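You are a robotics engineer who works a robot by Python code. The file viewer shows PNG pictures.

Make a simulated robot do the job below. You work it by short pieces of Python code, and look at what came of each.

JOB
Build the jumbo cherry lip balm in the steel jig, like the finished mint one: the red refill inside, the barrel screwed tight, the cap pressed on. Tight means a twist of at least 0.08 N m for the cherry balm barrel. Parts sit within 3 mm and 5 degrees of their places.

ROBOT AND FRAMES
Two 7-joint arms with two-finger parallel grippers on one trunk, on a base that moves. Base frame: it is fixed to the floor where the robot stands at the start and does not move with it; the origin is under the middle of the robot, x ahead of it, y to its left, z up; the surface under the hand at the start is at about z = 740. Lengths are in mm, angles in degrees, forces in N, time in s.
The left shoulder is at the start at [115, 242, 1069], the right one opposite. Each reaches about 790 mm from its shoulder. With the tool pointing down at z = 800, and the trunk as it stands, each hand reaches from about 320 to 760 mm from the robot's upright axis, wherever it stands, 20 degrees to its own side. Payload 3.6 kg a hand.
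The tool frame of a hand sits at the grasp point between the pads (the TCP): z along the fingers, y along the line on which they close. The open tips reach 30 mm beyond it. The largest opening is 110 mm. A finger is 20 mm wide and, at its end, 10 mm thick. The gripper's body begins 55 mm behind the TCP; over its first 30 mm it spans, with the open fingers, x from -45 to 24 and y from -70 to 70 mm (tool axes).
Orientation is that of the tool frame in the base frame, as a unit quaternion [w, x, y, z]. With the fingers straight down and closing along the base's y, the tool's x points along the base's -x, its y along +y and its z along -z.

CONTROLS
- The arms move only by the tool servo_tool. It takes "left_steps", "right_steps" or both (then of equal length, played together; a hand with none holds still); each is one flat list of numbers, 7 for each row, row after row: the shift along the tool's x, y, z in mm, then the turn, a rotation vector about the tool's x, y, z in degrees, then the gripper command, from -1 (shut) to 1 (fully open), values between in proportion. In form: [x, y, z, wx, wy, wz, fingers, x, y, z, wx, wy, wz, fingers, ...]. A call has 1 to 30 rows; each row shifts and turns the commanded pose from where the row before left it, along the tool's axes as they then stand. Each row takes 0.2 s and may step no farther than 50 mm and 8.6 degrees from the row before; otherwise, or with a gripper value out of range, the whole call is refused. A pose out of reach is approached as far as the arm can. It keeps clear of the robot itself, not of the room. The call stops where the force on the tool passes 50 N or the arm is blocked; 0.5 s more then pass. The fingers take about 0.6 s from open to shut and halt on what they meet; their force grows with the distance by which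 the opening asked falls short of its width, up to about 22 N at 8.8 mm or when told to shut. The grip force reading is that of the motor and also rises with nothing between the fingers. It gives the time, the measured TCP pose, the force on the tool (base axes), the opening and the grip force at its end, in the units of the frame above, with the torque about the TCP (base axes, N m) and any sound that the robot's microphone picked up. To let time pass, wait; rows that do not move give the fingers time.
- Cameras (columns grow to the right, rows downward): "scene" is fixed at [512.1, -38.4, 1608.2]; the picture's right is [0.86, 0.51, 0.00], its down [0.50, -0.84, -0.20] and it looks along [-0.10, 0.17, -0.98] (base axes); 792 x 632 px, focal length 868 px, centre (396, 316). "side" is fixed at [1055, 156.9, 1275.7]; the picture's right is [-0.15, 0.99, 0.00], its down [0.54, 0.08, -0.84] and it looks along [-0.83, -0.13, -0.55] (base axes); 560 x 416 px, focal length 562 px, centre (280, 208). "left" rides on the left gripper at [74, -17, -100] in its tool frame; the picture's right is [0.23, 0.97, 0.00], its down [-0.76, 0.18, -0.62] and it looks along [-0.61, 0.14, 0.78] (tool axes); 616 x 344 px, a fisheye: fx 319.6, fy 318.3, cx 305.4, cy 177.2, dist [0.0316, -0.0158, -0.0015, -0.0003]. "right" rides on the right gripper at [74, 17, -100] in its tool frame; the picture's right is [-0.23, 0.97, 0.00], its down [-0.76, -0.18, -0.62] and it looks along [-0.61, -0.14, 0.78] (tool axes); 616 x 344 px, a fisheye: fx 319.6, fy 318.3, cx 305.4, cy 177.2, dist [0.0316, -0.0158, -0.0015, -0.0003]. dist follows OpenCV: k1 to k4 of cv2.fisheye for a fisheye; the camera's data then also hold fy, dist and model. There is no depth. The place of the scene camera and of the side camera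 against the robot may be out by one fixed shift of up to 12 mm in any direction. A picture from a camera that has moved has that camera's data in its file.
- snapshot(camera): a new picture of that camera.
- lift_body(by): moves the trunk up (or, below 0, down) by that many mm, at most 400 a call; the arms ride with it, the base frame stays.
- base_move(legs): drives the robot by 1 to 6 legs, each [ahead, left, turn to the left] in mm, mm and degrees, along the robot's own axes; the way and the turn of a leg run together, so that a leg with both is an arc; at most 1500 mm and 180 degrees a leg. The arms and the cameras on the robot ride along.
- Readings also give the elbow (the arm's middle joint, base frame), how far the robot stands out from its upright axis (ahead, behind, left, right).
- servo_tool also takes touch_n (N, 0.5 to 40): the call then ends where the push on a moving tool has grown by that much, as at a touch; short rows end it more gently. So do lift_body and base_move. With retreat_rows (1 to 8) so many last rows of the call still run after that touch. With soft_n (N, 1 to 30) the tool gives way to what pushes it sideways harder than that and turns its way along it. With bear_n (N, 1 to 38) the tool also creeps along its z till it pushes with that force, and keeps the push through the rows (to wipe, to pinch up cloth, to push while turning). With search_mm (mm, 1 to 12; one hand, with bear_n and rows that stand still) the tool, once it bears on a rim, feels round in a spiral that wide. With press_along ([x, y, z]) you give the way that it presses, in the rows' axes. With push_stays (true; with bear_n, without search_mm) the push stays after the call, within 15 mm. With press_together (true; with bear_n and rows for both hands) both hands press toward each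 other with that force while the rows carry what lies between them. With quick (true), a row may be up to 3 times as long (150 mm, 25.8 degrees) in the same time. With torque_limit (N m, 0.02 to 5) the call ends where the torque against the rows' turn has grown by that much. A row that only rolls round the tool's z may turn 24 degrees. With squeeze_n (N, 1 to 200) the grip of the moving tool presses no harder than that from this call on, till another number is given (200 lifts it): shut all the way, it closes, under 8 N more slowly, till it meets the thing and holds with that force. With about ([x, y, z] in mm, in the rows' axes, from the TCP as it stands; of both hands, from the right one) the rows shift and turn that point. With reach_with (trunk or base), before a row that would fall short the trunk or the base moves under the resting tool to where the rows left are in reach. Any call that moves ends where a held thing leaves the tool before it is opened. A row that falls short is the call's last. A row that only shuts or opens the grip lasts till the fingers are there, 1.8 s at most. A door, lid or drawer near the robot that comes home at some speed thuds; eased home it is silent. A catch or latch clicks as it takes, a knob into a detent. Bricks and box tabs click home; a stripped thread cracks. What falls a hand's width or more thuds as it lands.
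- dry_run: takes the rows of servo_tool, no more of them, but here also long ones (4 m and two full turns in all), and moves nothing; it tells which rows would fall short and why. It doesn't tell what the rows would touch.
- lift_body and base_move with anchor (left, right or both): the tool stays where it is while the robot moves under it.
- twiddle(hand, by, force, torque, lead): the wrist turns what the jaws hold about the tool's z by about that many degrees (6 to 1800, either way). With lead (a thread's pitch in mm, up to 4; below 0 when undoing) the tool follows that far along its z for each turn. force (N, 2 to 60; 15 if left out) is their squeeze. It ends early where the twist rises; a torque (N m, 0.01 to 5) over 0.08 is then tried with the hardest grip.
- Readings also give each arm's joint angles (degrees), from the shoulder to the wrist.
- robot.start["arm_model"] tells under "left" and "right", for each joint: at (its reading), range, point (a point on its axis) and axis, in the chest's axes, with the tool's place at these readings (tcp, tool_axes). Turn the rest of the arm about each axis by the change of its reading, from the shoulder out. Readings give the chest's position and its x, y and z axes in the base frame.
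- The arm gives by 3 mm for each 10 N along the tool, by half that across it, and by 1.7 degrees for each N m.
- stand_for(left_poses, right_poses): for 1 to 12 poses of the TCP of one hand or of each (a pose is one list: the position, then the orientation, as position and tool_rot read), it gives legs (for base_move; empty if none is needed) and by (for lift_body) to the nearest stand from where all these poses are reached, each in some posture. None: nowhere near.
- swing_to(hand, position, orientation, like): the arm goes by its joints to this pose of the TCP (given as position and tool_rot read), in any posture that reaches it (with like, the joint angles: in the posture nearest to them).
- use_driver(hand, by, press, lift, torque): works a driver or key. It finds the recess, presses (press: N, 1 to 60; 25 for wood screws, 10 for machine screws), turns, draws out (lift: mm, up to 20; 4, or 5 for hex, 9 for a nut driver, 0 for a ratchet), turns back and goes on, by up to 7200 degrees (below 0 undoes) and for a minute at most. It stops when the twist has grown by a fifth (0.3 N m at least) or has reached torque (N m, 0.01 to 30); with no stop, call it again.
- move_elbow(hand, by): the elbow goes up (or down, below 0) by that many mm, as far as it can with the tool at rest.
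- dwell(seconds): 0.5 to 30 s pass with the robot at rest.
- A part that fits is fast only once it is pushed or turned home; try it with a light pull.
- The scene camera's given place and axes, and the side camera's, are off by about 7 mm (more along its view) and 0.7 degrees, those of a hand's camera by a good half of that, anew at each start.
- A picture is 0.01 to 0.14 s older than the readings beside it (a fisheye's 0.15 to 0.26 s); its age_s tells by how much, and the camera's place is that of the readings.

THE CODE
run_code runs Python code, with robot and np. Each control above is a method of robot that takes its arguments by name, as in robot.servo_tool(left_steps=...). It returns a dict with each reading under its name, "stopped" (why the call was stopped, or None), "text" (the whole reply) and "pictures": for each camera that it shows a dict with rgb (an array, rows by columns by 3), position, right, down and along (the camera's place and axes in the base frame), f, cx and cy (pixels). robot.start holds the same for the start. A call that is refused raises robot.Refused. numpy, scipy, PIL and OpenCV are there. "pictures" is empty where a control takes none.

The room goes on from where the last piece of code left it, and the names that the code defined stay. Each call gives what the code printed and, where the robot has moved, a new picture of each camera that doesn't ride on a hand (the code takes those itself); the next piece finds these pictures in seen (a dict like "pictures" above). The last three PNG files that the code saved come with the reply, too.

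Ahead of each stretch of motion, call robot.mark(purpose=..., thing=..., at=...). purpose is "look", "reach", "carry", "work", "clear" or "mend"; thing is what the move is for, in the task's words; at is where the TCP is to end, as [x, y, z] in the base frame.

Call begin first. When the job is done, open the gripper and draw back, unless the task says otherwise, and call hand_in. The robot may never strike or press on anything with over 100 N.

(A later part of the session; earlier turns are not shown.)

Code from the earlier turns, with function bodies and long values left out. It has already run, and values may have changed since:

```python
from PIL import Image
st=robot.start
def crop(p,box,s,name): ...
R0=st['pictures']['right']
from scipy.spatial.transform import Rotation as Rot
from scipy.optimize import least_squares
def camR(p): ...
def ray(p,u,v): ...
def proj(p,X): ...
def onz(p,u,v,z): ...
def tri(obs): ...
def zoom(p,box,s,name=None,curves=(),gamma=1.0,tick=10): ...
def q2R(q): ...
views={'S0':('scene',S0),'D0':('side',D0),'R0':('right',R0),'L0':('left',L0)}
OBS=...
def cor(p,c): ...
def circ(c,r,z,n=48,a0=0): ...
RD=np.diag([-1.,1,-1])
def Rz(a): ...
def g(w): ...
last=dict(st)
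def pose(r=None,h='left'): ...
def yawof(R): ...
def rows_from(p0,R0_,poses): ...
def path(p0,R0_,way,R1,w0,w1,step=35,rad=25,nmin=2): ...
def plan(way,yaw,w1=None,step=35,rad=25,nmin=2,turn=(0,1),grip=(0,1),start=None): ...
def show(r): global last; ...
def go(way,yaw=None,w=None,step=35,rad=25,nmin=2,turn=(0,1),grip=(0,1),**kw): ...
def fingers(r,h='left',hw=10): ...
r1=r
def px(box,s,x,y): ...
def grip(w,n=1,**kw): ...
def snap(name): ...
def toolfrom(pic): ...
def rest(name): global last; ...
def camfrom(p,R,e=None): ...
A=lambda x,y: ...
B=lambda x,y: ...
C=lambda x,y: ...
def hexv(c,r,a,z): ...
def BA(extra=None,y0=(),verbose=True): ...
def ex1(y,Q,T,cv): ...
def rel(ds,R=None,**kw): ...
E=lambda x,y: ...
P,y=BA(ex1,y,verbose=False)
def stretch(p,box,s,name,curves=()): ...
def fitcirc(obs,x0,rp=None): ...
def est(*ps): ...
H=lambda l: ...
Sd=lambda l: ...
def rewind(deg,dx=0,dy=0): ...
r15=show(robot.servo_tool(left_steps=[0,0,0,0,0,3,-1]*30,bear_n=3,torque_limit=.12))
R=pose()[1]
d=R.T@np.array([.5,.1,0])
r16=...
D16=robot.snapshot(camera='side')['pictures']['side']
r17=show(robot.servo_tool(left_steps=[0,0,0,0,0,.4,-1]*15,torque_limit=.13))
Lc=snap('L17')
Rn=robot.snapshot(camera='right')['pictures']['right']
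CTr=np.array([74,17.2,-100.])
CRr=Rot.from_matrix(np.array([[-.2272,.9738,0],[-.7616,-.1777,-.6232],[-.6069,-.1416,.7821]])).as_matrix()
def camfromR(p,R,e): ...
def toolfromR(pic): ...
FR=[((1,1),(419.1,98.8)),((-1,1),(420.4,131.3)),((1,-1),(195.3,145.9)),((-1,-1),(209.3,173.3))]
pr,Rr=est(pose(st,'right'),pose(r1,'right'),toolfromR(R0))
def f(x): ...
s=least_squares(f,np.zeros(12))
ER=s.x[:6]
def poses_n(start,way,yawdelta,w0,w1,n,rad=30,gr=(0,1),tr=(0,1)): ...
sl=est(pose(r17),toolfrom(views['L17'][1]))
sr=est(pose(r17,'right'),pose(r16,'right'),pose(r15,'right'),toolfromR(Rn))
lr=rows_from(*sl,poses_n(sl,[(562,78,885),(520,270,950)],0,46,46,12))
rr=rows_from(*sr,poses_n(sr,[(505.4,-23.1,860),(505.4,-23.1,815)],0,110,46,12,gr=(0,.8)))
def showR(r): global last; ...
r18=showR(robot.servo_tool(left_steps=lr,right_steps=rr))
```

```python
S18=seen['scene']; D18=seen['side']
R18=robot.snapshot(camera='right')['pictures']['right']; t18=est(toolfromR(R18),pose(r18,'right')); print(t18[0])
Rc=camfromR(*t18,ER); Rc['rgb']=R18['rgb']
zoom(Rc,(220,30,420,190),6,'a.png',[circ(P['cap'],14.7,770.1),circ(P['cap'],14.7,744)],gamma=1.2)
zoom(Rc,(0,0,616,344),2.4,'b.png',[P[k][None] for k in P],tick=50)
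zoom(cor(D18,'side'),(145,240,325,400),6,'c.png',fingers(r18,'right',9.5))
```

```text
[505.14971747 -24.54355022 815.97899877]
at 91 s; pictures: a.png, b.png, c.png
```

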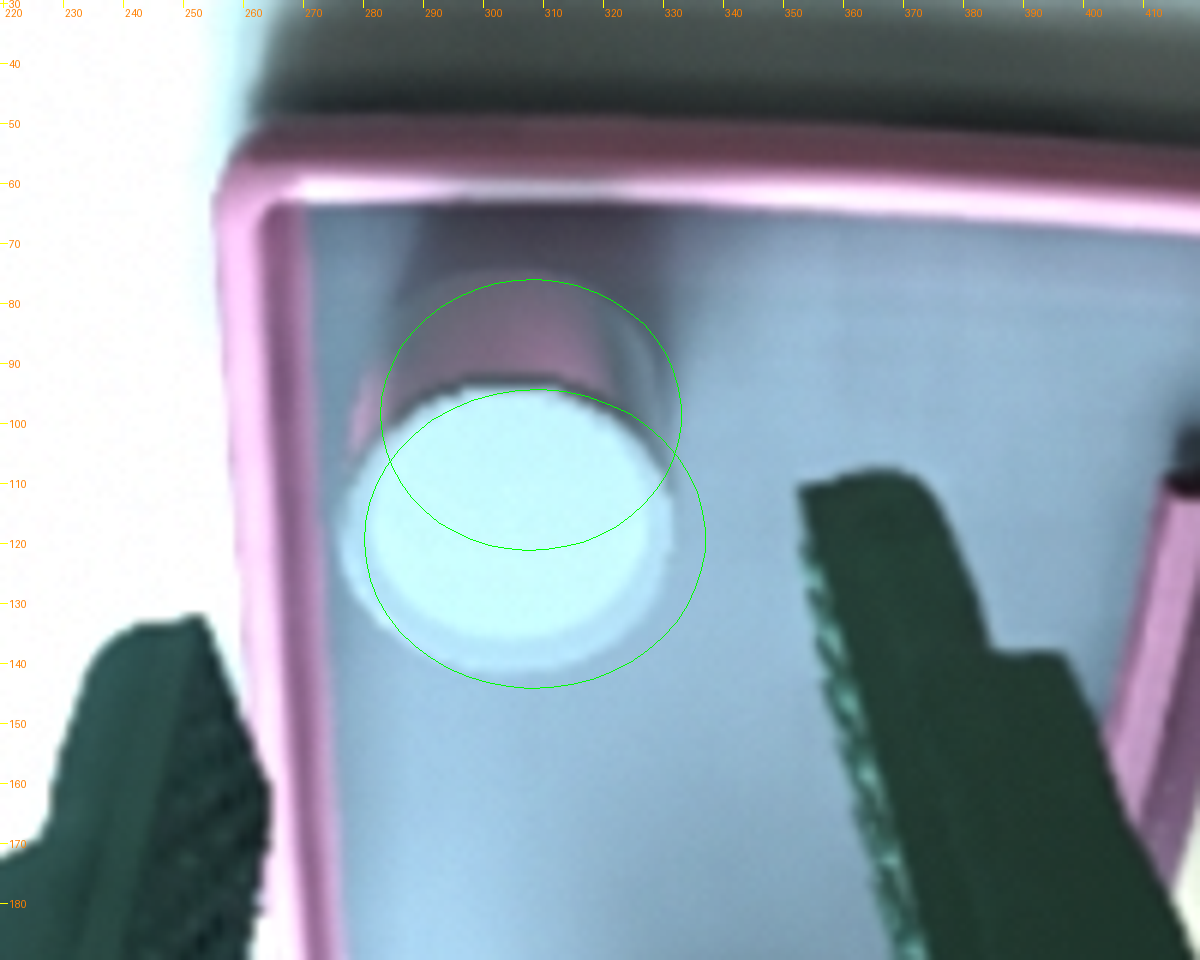

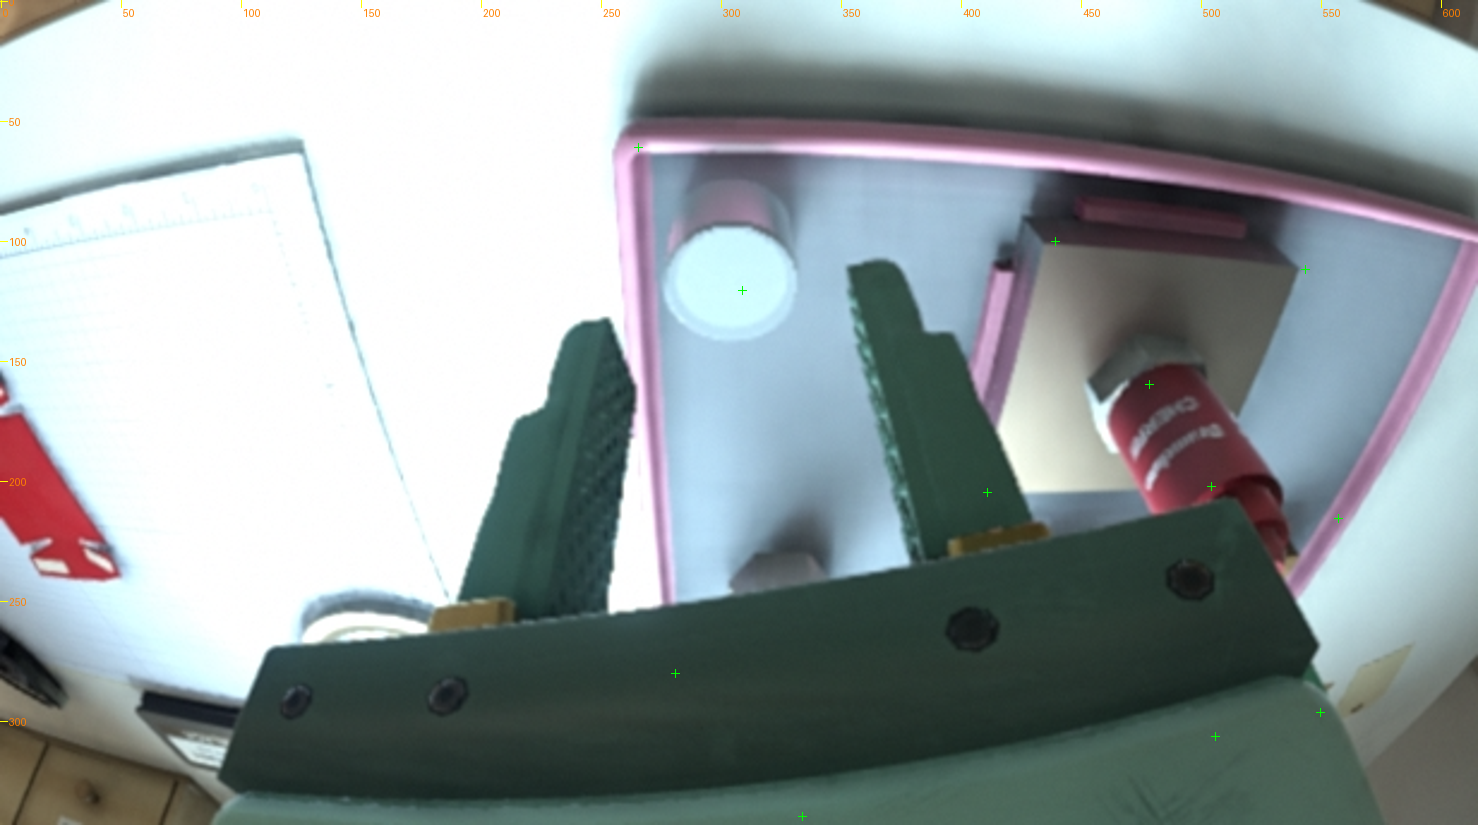

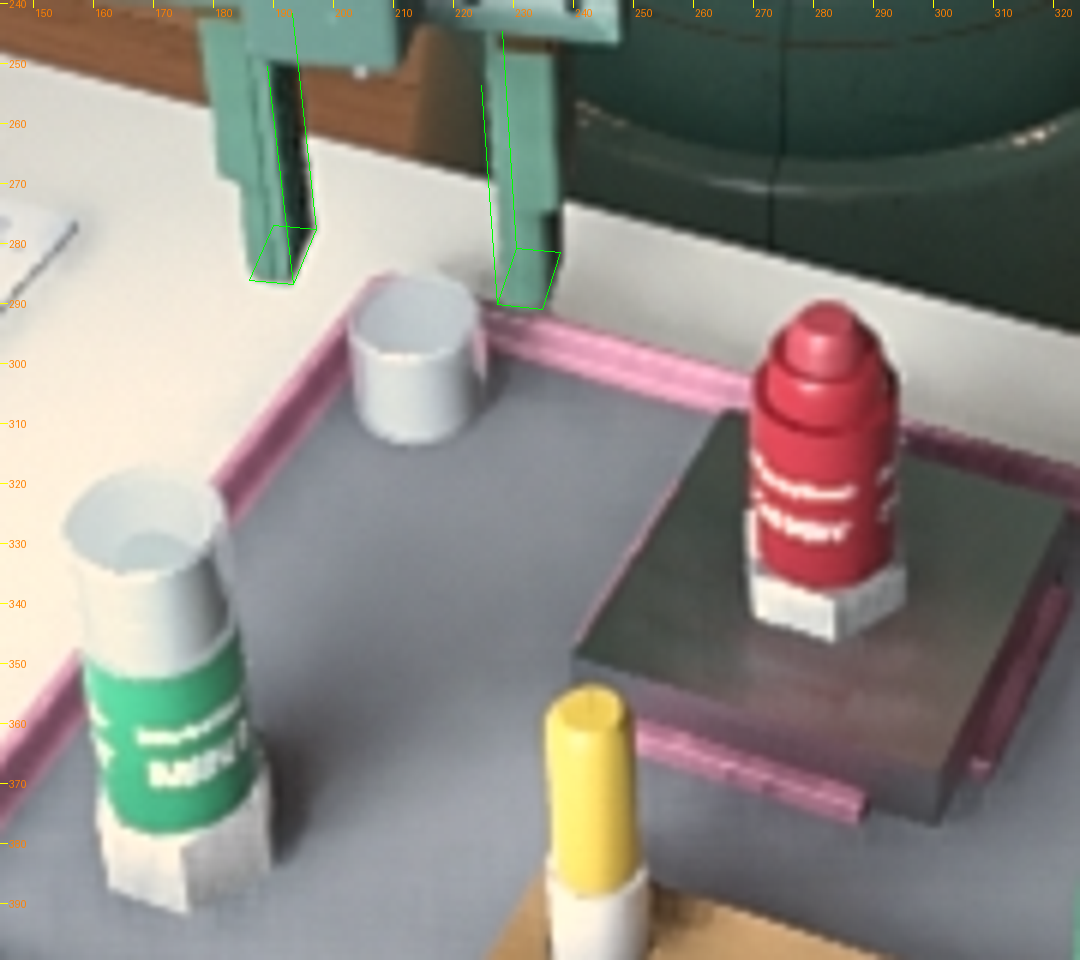

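```python
c=onz(Rc,303.8,117.5,770.1); print(c-t18[0])
c0=camfromR(np.zeros(3),np.eye(3),ER); print(proj(c0,[[9.3,23,30],[9.3,-23,30],[-9.3,-23,30]]),'seen (352.3,110.3) (253.3,131.7) (265,161)')
ax=onz(cor(S18,'scene'),498.5,390.3,831.5); print(ax)
d=c-t18[0]; tg=np.array([t18[0][0]+d[0],t18[0][1]+.7*d[1],786.3])
rows=rows_from(*t18,poses_n(t18,[tg],0,46,42,3))
r=showR(robot.servo_tool(right_steps=rows))
r19=showR(robot.servo_tool(right_steps=[0,0,0,0,0,0,-1],squeeze_n=20))
assert 26<r19['right_grip_width']<32
s0=est((tg,t18[1]),pose(r,'right'),pose(r19,'right'))
robot.mark(purpose='carry',thing='cap onto the cherry barrel',at=[561,77,854])
way=[(s0[0][0],s0[0][1],840),(525,12,890),(561.3,76.8,890),(561.3,76.8,881)]
r20=showR(robot.servo_tool(right_steps=rows_from(*s0,poses_n(s0,way,0,0,0,12,rad=25))))
```

```text
[ -2.47263092  -0.73278536 -45.87899877]
[[351.13444004 110.59494123]
 [254.60341645 130.90623274]
 [266.27958621 161.71679308]] seen (352.3,110.3) (253.3,131.7) (265,161)
[561.48755083  78.52266066 831.5       ]
t 91.9 stop: None p [503.1 -24.7 788.1] yaw -0.0 tilt [-0.11  0.  ] F [-0.2, 0.6, -0.1] None T [-0.01, -0.01, -0.02] w 43.4 gf 0.1 J [107.1, 13.5, -108.7, 93.5, -114.1, 85.1, -125.0]
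[]
t 92.4 stop: None p [503.6 -24.6 787.6] yaw -0.0 tilt [-0.11  0.  ] F [0.8, 0.7, 0.6] [-0.36, -0.21, 0.16] T [0.0, 0.0, 0.0] w 28.4 gf 22.2 J [107.0, 13.5, -108.8, 93.3, -114.1, 85.1, -125.2]
[]
t 95.2 stop: None p [560.3  77.  880.3] yaw -0.0 tilt [0.   0.11] F [0.3, 0.2, 0.2] None T [-0.02, 0.0, -0.04] w 28.4 gf 21.4 J [114.5, -7.7, -104.9, 60.7, -103.4, 96.5, -143.3]
[]
at 95 s; pictures: scene, side
```

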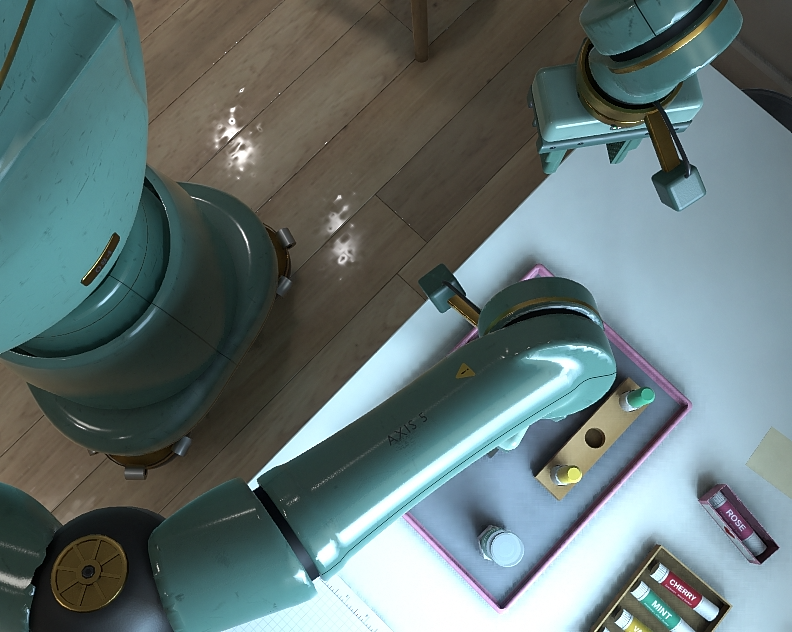

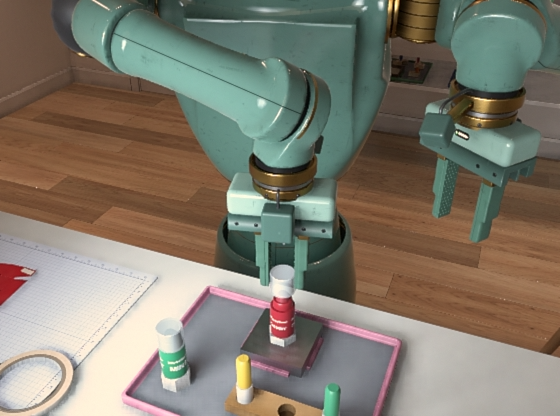

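```python
D20=seen['side']; R20=robot.snapshot(camera='right')['pictures']['right']; t20=est(toolfromR(R20),pose(r20,'right')); print(t20[0],np.degrees(t20[1][:2,2]))
Rc=camfromR(*t20,ER); Rc['rgb']=R20['rgb']
zoom(Rc,(250,30,370,190),7,'a.png',gamma=1.0)
zoom(Rc,(0,0,616,344),2.4,'b.png',[P[k][None] for k in P],tick=50)
zoom(D20,(245,245,325,355),10,'c.png')
```

```text
[560.52199402  77.7197136  880.34996552] [0.03982103 0.06237132]
at 95 s; pictures: a.png, b.png, c.png
```

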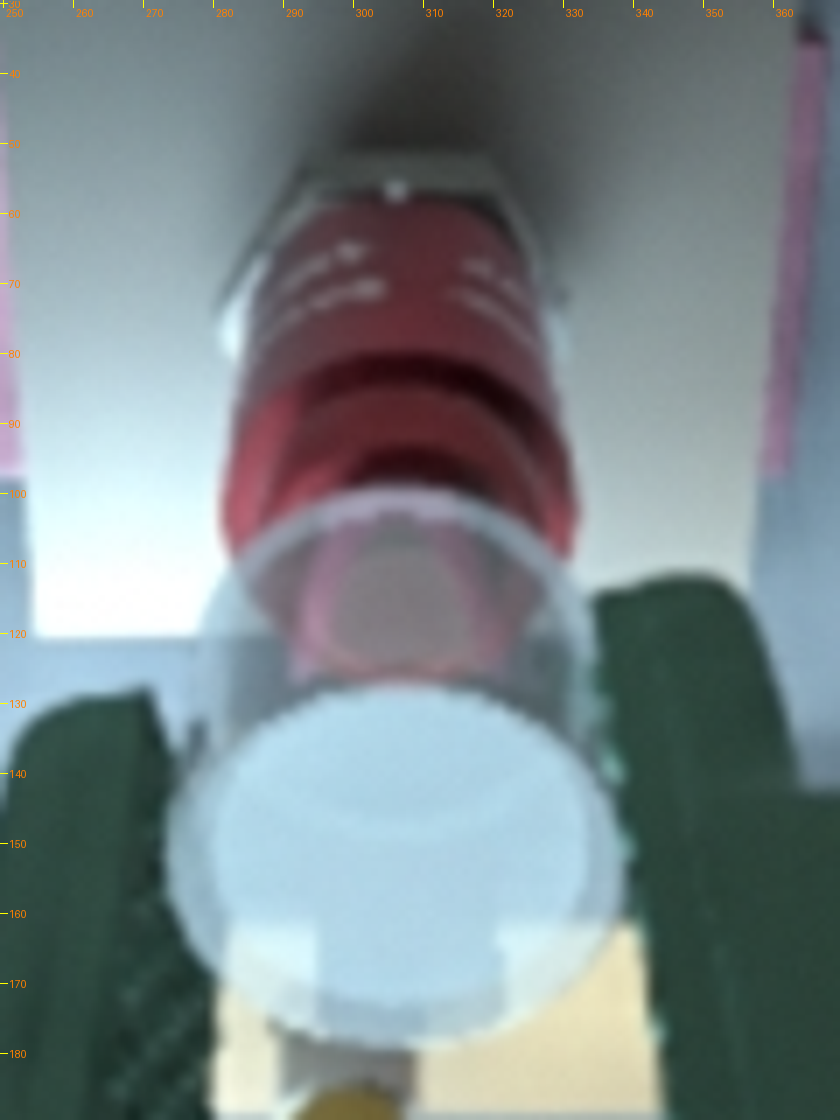

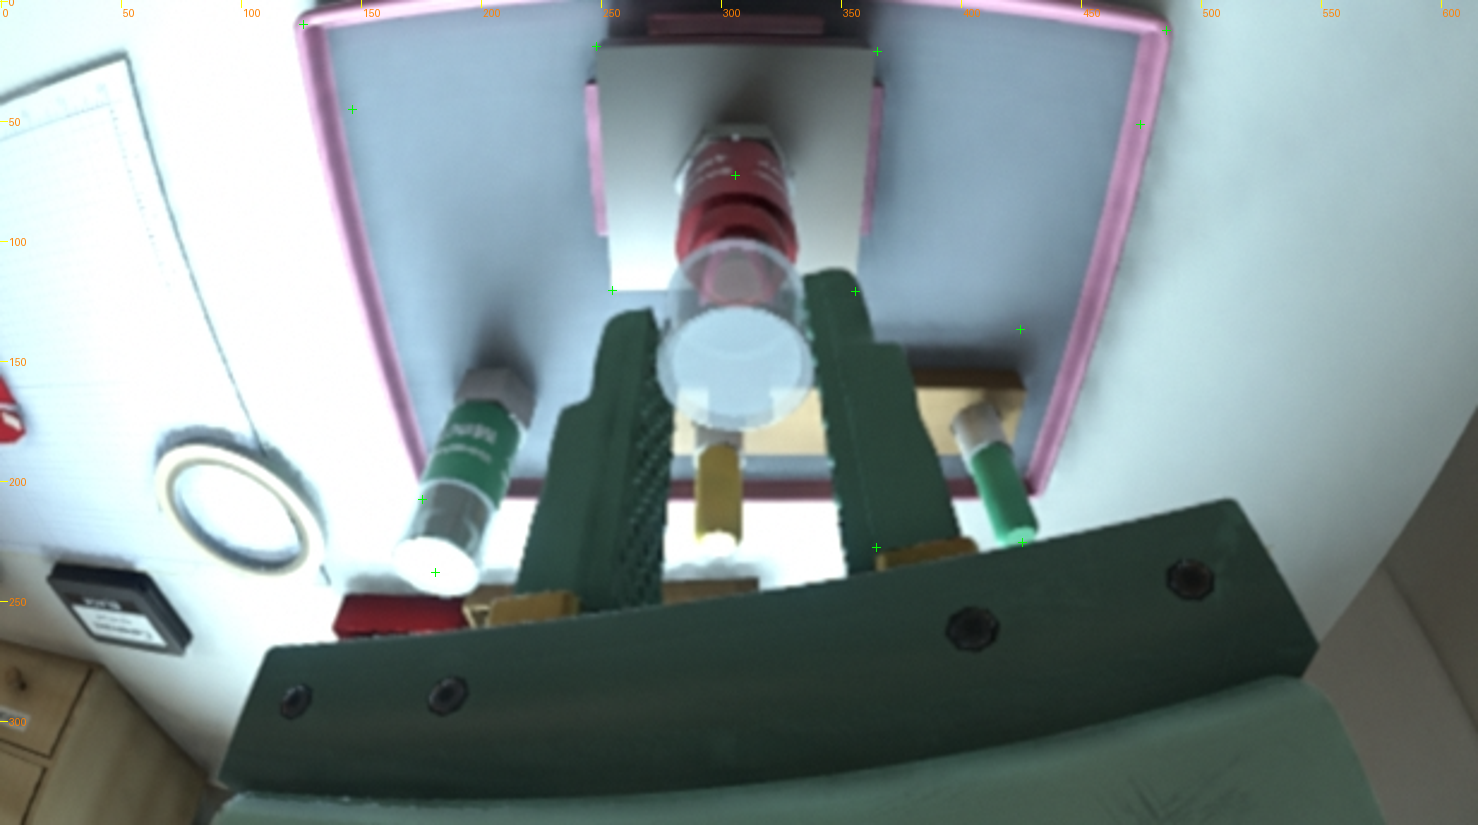

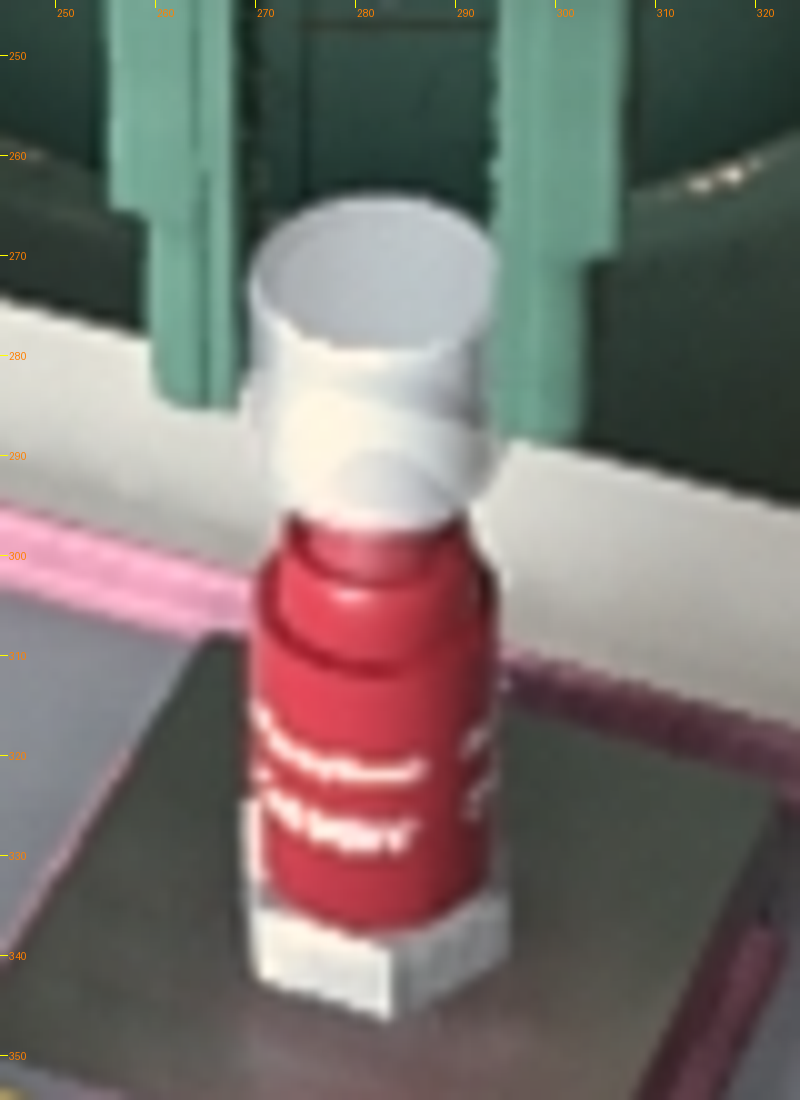

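```python
Dc=cor(D20,'side')
H=lambda l:[px((250,30),7,*q) for q in l]; Sd=lambda l:[px((245,245),10,*q) for q in l]
sh=fitcirc([(Rc,H([(221,515),(232,450),(275,393),(335,361),(400,351),(465,361),(525,397),(567,455),(580,515)])),(Dc,Sd([(253,600),(268,640),(310,667),(372,678),(435,667),(480,638),(498,598)]))],[561,78,812,14.5],(14.5,3))
cb=fitcirc([(Rc,H([(203,620),(237,567),(300,508),(400,483),(495,506),(565,563),(595,620)])),(Dc,Sd([(262,480),(290,512),(330,526),(378,530),(425,525),(465,509),(492,475)]))],[561,78,838,14.5],(14.5,3))
tp=tri([(Rc,*H([(396,865)])[0]),(Dc,*Sd([(375,271)])[0])])
print(sh,cb,tp,cb[0]-sh[0],tp[0]-sh[0][:3],(cb[0][:3]-t20[0])@t20[1])
```

```text
(array([560.32297014,  77.99574818, 813.12036415,  14.60483582]), np.float64(0.4824877403358716)) (array([561.17328666,  77.94356615, 836.71104154,  14.49917677]), np.float64(0.4338440344629113)) (array([560.82367588,  77.70072158, 863.16462254]), [array([ 0.8, -0.3]), array([-0.3, -0. ])]) [ 0.85031652 -0.05218204 23.59067739 -0.10565904] [ 0.50070574 -0.2950266  50.0442584 ] [-0.62098884  0.17625641 43.63958392]
at 95 s; pictures: none, as the robot has not moved
```

```python
def relR(ds,gv=-1,**kw):
    R=t20[1]; rows=[]
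    for d in ds: rows+=[float(v) for v in R.T@np.array(d,float)]+[0,0,0,gv]
    return showR(robot.servo_tool(right_steps=rows,**kw))
r21=relR([(-.45,.1,-3),(-.3,0,-3),(0,0,-3)]+[(0,0,-2)]*8,touch_n=4)
def look():
    Rp=robot.snapshot(camera='right')['pictures']['right']; Dp=robot.snapshot(camera='side')['pictures']['side']; print(toolfromR(Rp)[0])
    i1=zoom(Rp,(250,30,370,190),6); i2=zoom(Dp,(245,259,325,355),10)
    im=Image.new('RGB',(i1.width+i2.width,i1.height)); im.paste(i1,(0,0)); im.paste(i2,(i1.width,0)); im.save('a.png'); return Rp,Dp
R21,D21=look()
```

```text
t 98.1 stop: stopped in row 11 (right hand): the force on the tool changed by as much as was asked; the commanded pose now lies on the row's line, as far along as the tool got p [561.7  78.4 857.7] yaw -0.1 tilt [0.   0.11] F [0.2, -0.2, -0.2] None T [-0.01, 0.02, 0.05] w 28.4 gf 22.2 J [112.2, -7.8, -105.8, 60.6, -104.2, 94.2, -142.0]
["stopped in row 11 (right hand): the force on the tool changed by as much as was asked; the commanded pose now lies on the row's line, as far along as the tool got"]
[560.25103555  77.97152247 856.78255968]
at 98 s; pictures: scene, side, a.png
```

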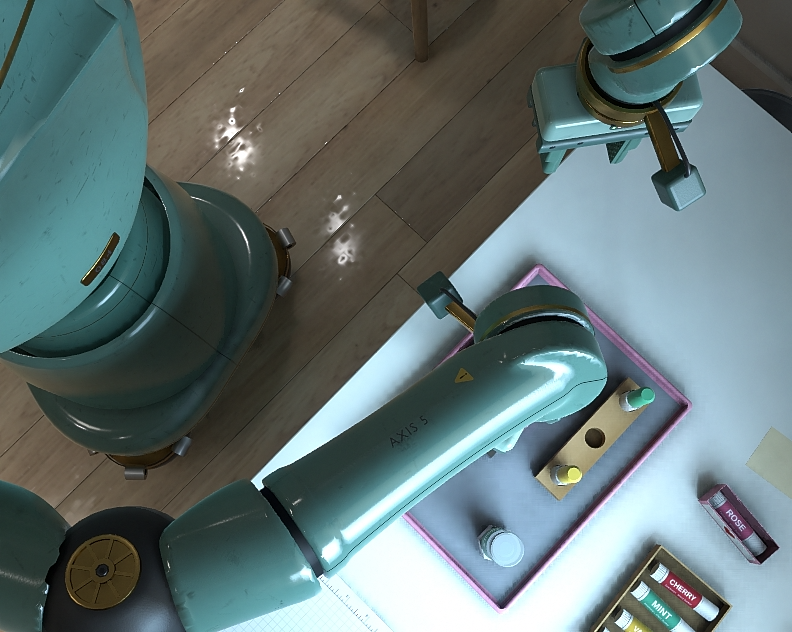

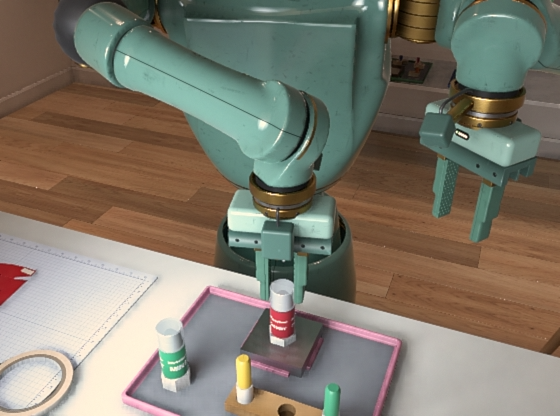

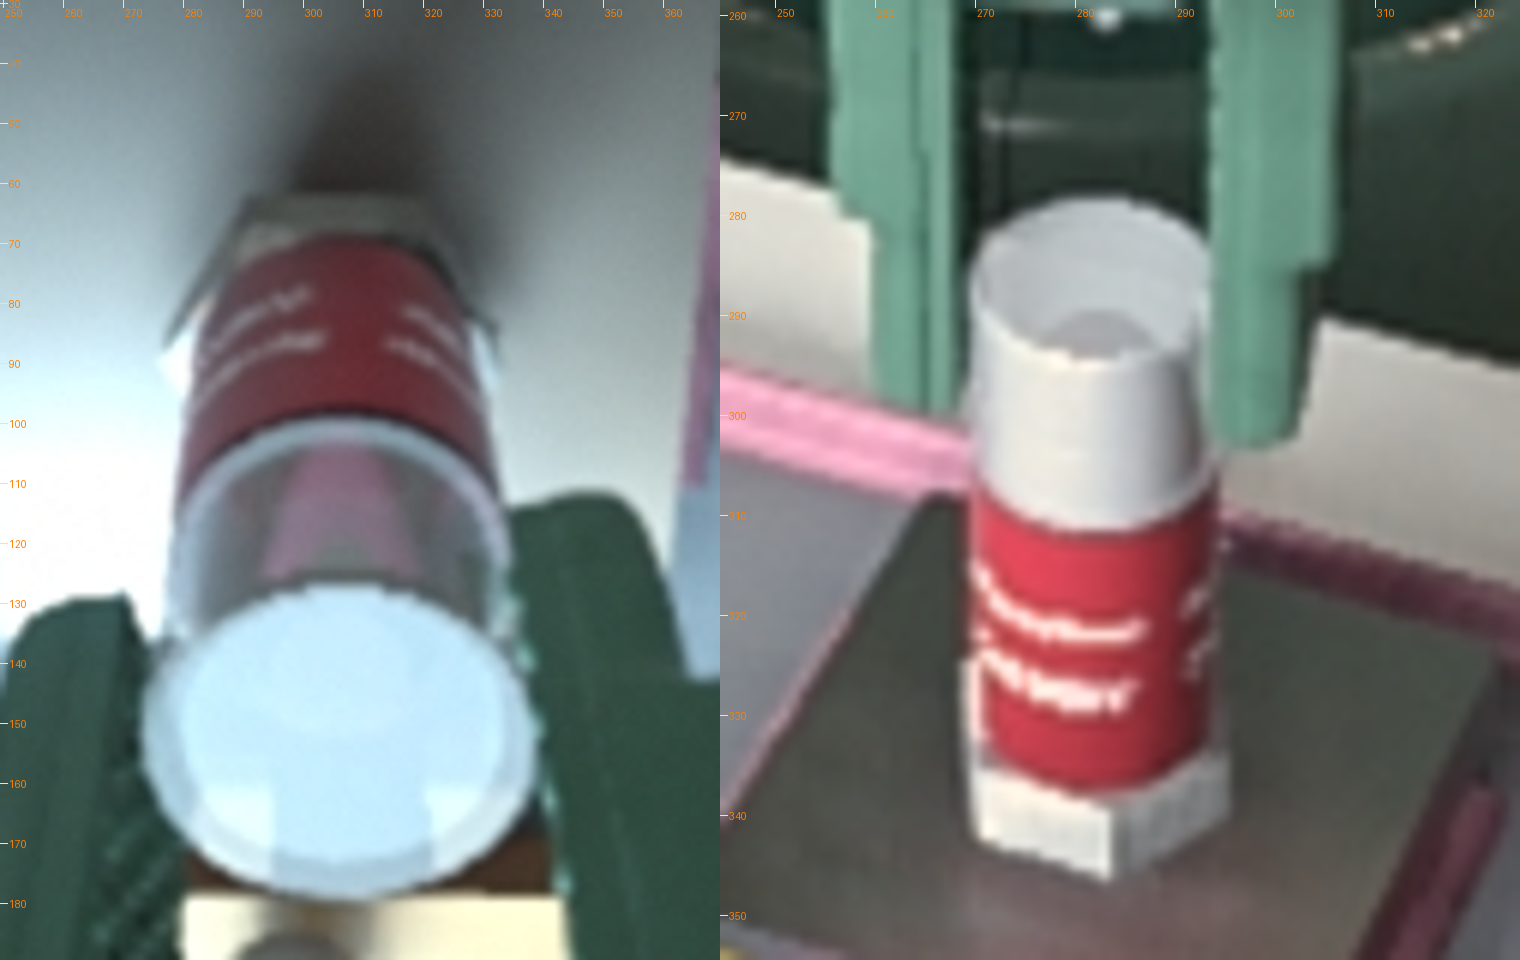

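```python
robot.mark(purpose='work',thing='press the cap home',at=[560.5,78,856])
r22=relR([(0,0,0)]*8,bear_n=20)
R22,D22=look()
```

```text
t 99.9 stop: None p [561.6  77.2 856.5] yaw -0.2 tilt [0.34 0.11] F [1.1, 0.0, 18.8] [-0.07, -0.57, 16.91] T [-0.09, -0.01, 0.01] w 28.4 gf 22.0 J [111.9, -7.9, -105.9, 60.6, -104.4, 93.8, -141.7]
['heard: snap']
[560.0341901   78.92459712 855.65097547]
at 100 s; pictures: scene, side, a.png
```

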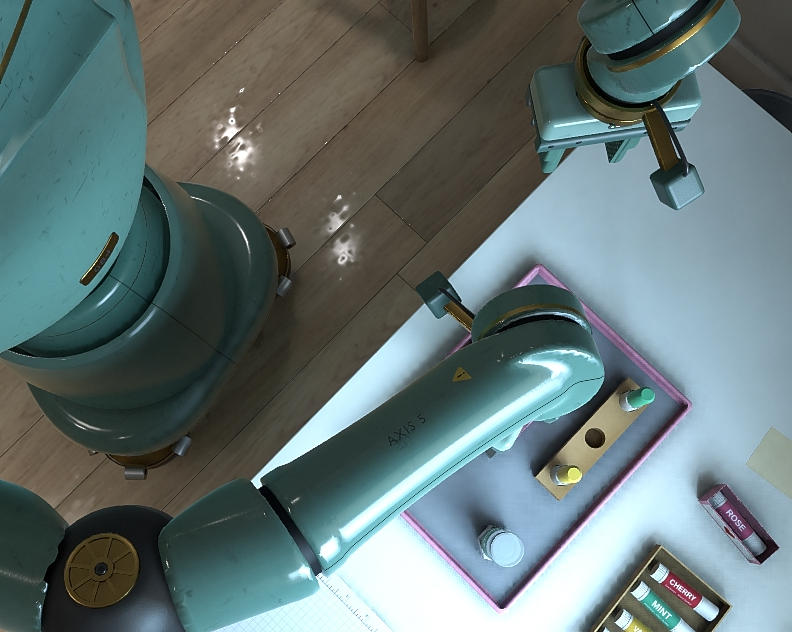

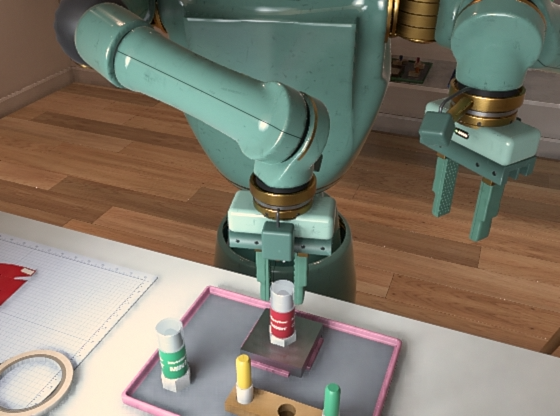

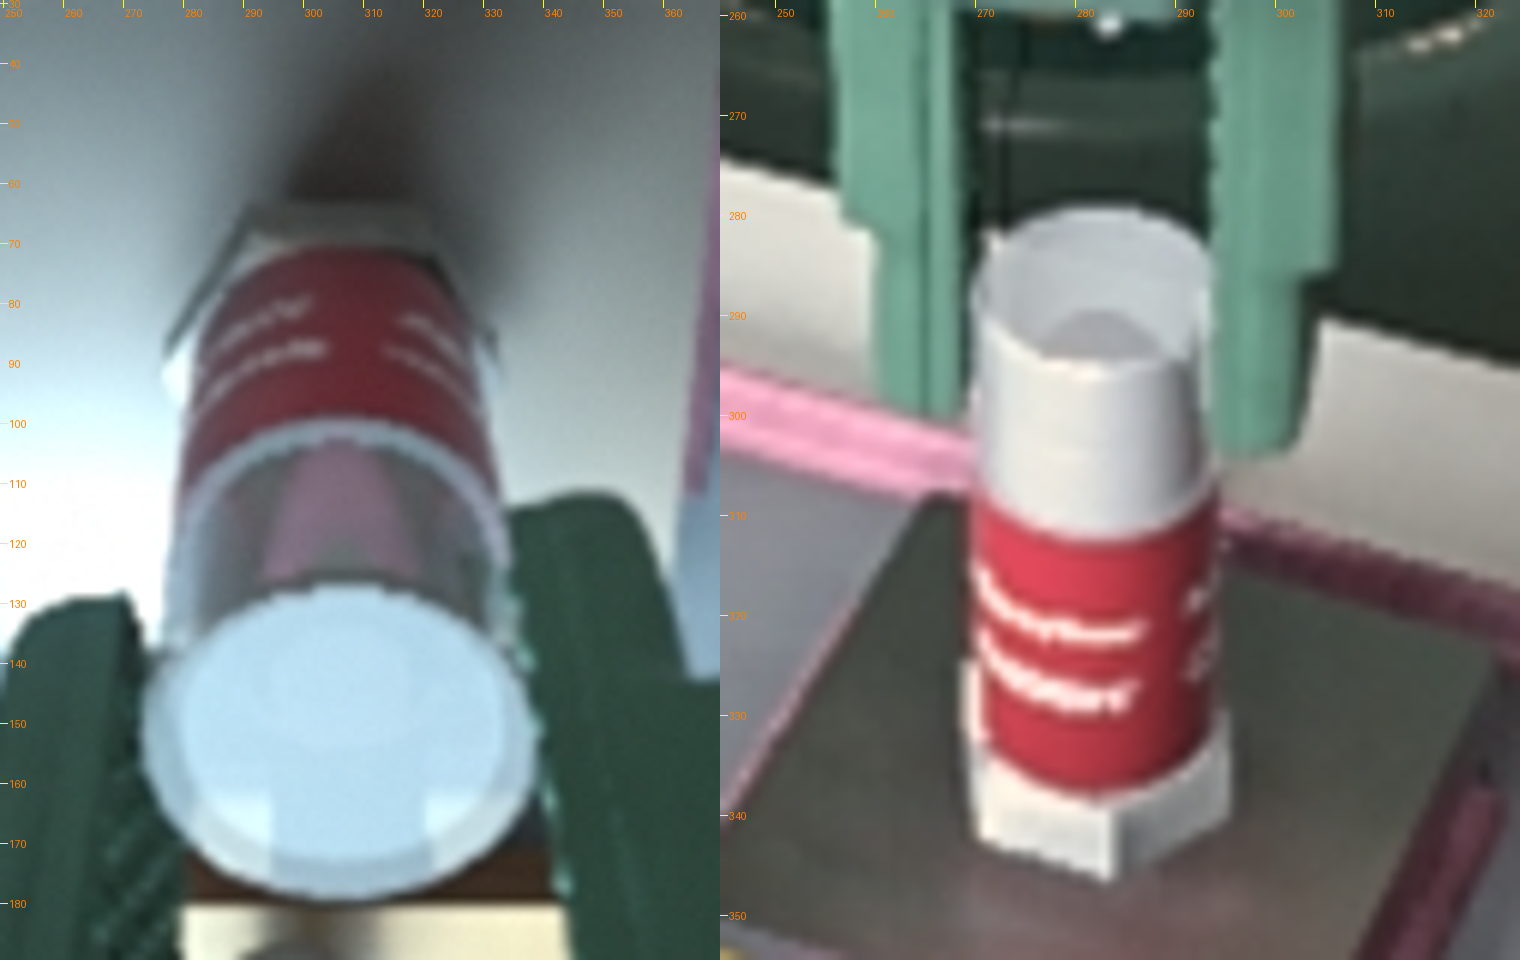

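```python
robot.mark(purpose='work',thing='check the cap with a light pull',at=[560.5,78,859])
r23=relR([(0,0,1)]*3+[(0,0,0)]*2)
R23,D23=look()
```

```text
t 101.0 stop: None p [561.5  77.1 856.6] yaw -0.2 tilt [0.34 0.23] F [0.9, -0.6, 14.0] [0.41, -0.12, 13.7] T [-0.02, 0.05, 0.0] w 28.4 gf 22.3 J [112.0, -7.8, -105.9, 60.9, -104.3, 93.7, -141.6]
[]
[560.04325354  78.81123336 855.74294847]
at 101 s; pictures: scene, side, a.png
```

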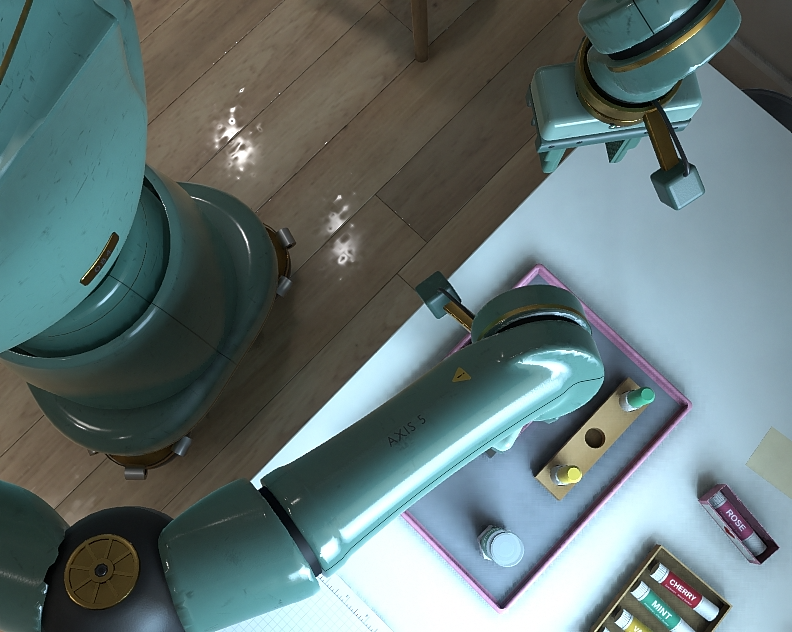

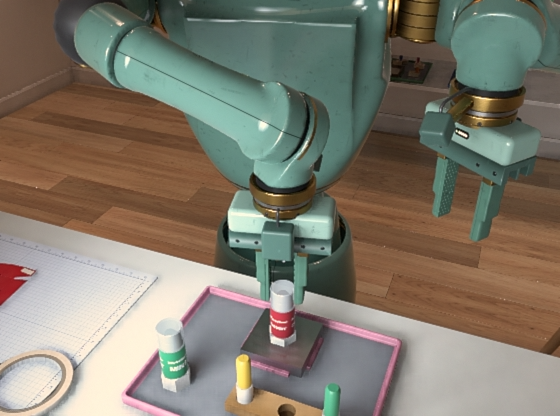

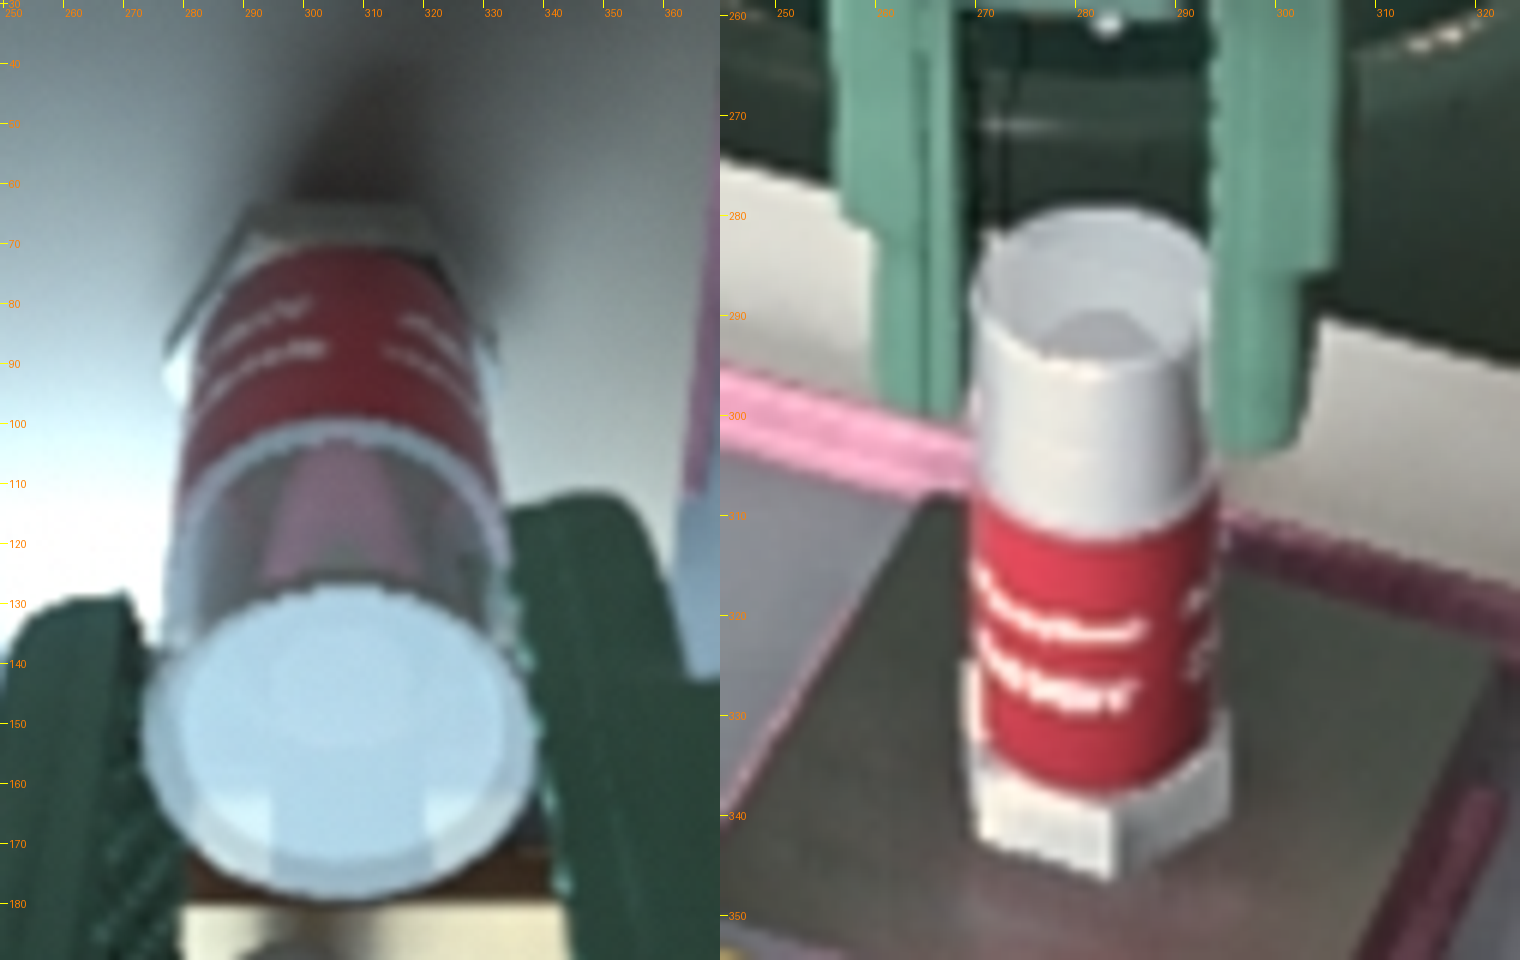

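```python
r23=relR([(0,0,2.5),(0,0,2.5),(0,0,2),(0,0,1.5)]+[(0,0,0)]*2)
R23,D23=look()
```

```text
t 102.3 stop: None p [561.8  76.6 858.1] yaw -0.0 tilt [0.11 0.  ] F [0.7, 0.9, -1.2] [0.01, -0.05, -0.62] T [0.02, 0.02, -0.02] w 28.4 gf 22.1 J [112.3, -7.9, -105.9, 60.6, -104.0, 94.2, -142.1]
[]
[560.53560062  78.20749172 858.3339562 ]
at 102 s; pictures: scene, side, a.png
```

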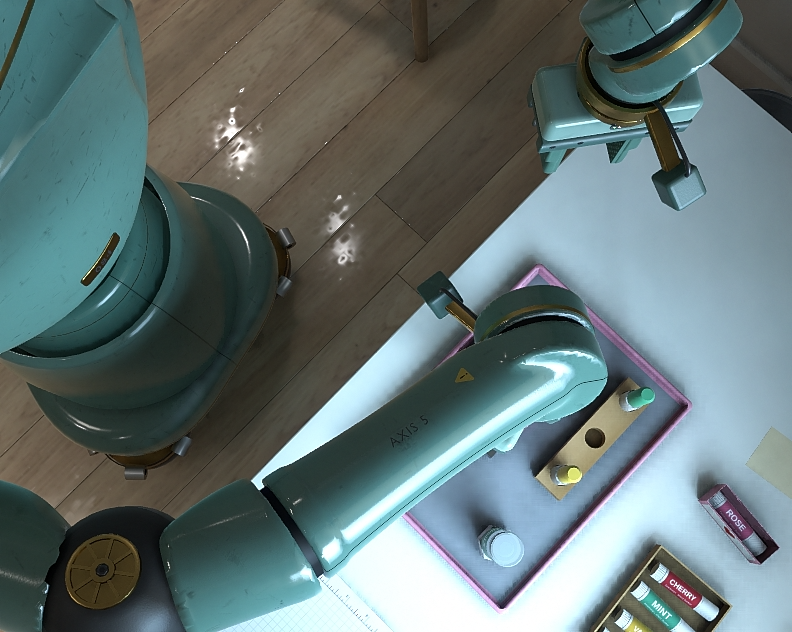

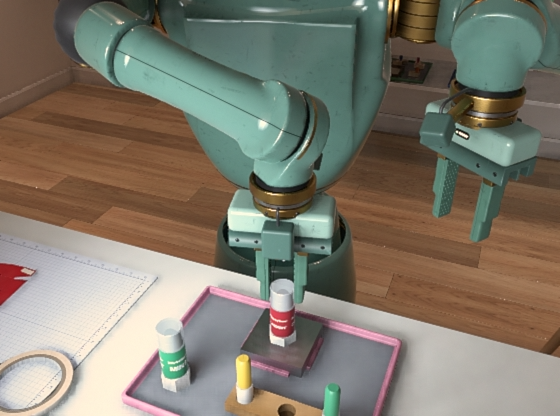

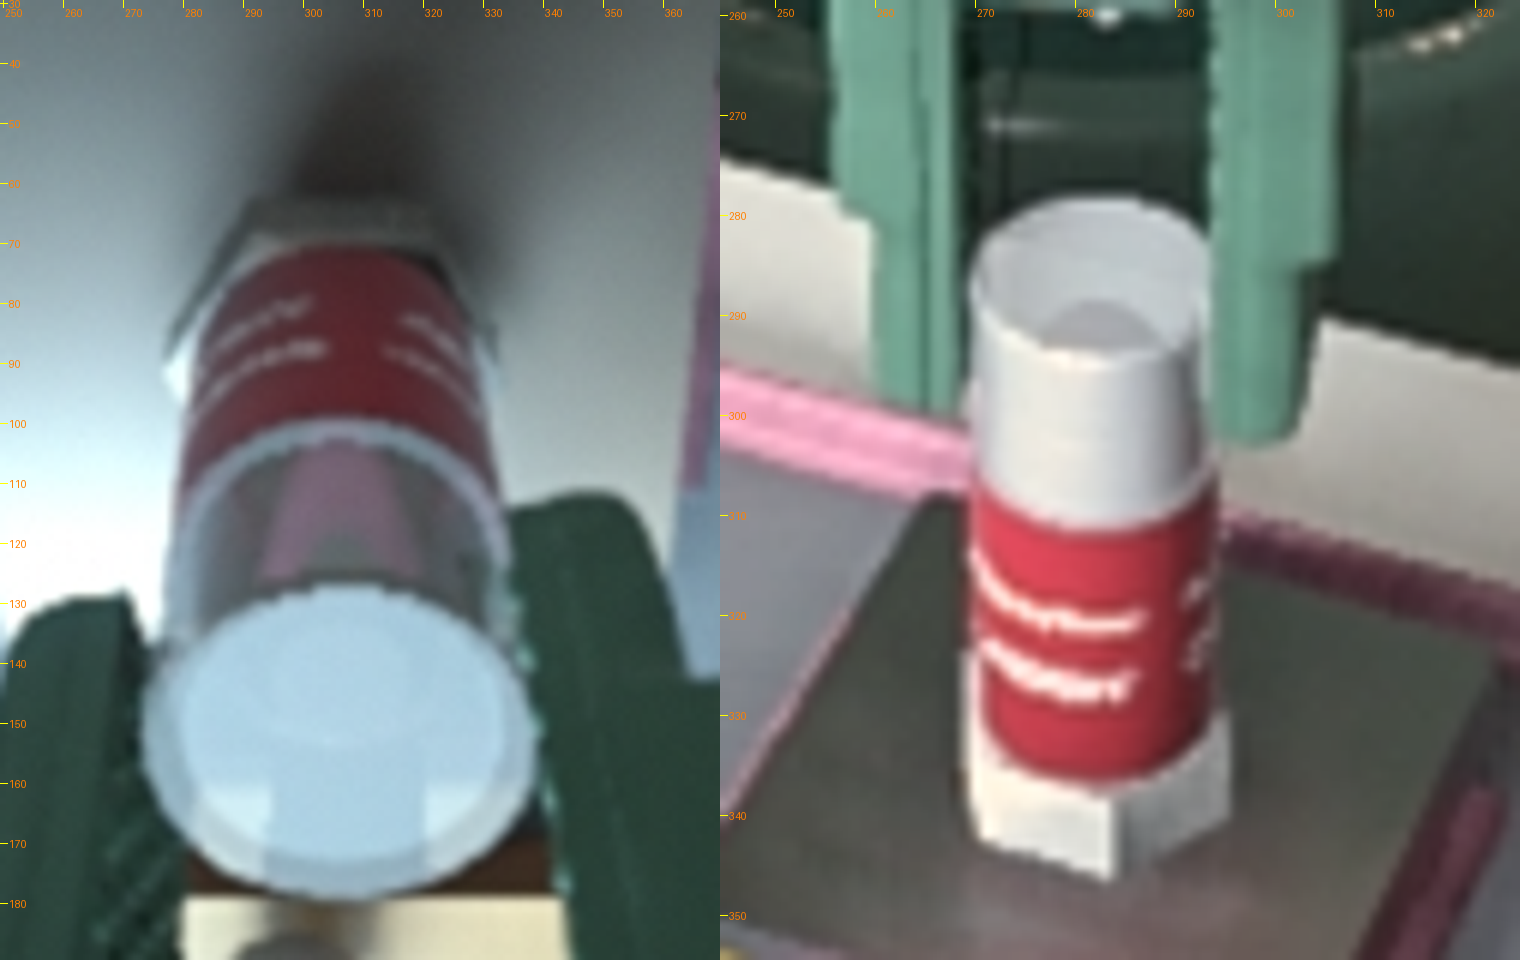

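```python
robot.mark(purpose='carry',thing='finished cherry balm in the jig',at=[560.5,78,856])
r24=relR([(0,0,-1)]*7,touch_n=3)
robot.mark(purpose='clear',thing='finished cherry balm',at=[490,-110,960])
r=showR(robot.servo_tool(right_steps=[0,0,0,0,0,0,g(50)]*2))
s0=est(pose(r,'right'),pose(r24,'right'))
r25=showR(robot.servo_tool(right_steps=rows_from(*s0,poses_n(s0,[(s0[0][0],s0[0][1],920),(490,-110,960)],0,50,80,10,rad=28))))
```

```text
t 103.8 stop: stopped in row 5 (right hand): the force on the tool changed by as much as was asked; the commanded pose now lies on the row's line, as far along as the tool got p [560.4  77.2 857.1] yaw 0.0 tilt [0.23 0.11] F [0.0, 0.7, -0.6] None T [0.07, -0.02, -0.01] w 28.4 gf 22.1 J [112.1, -7.6, -105.9, 61.1, -104.1, 93.8, -141.6]
["stopped in row 5 (right hand): the force on the tool changed by as much as was asked; the commanded pose now lies on the row's line, as far along as the tool got"]
t 104.5 stop: None p [560.2  77.7 856.9] yaw 0.0 tilt [0.11 0.11] F [-1.0, -0.2, 0.4] [-0.06, 0.1, 0.08] T [-0.03, 0.01, 0.04] w 50.5 gf 0.0 J [112.1, -7.8, -105.9, 60.9, -104.1, 93.8, -141.7]
[]
t 106.9 stop: None p [ 489.9 -109.8  958.4] yaw 0.2 tilt [0.34 0.12] F [0.4, -1.1, 0.4] None T [0.04, -0.02, -0.02] w 80.5 gf 0.0 J [129.2, 30.7, -104.0, 107.1, -101.7, 99.6, -138.1]
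[]
at 107 s; pictures: scene, side
```

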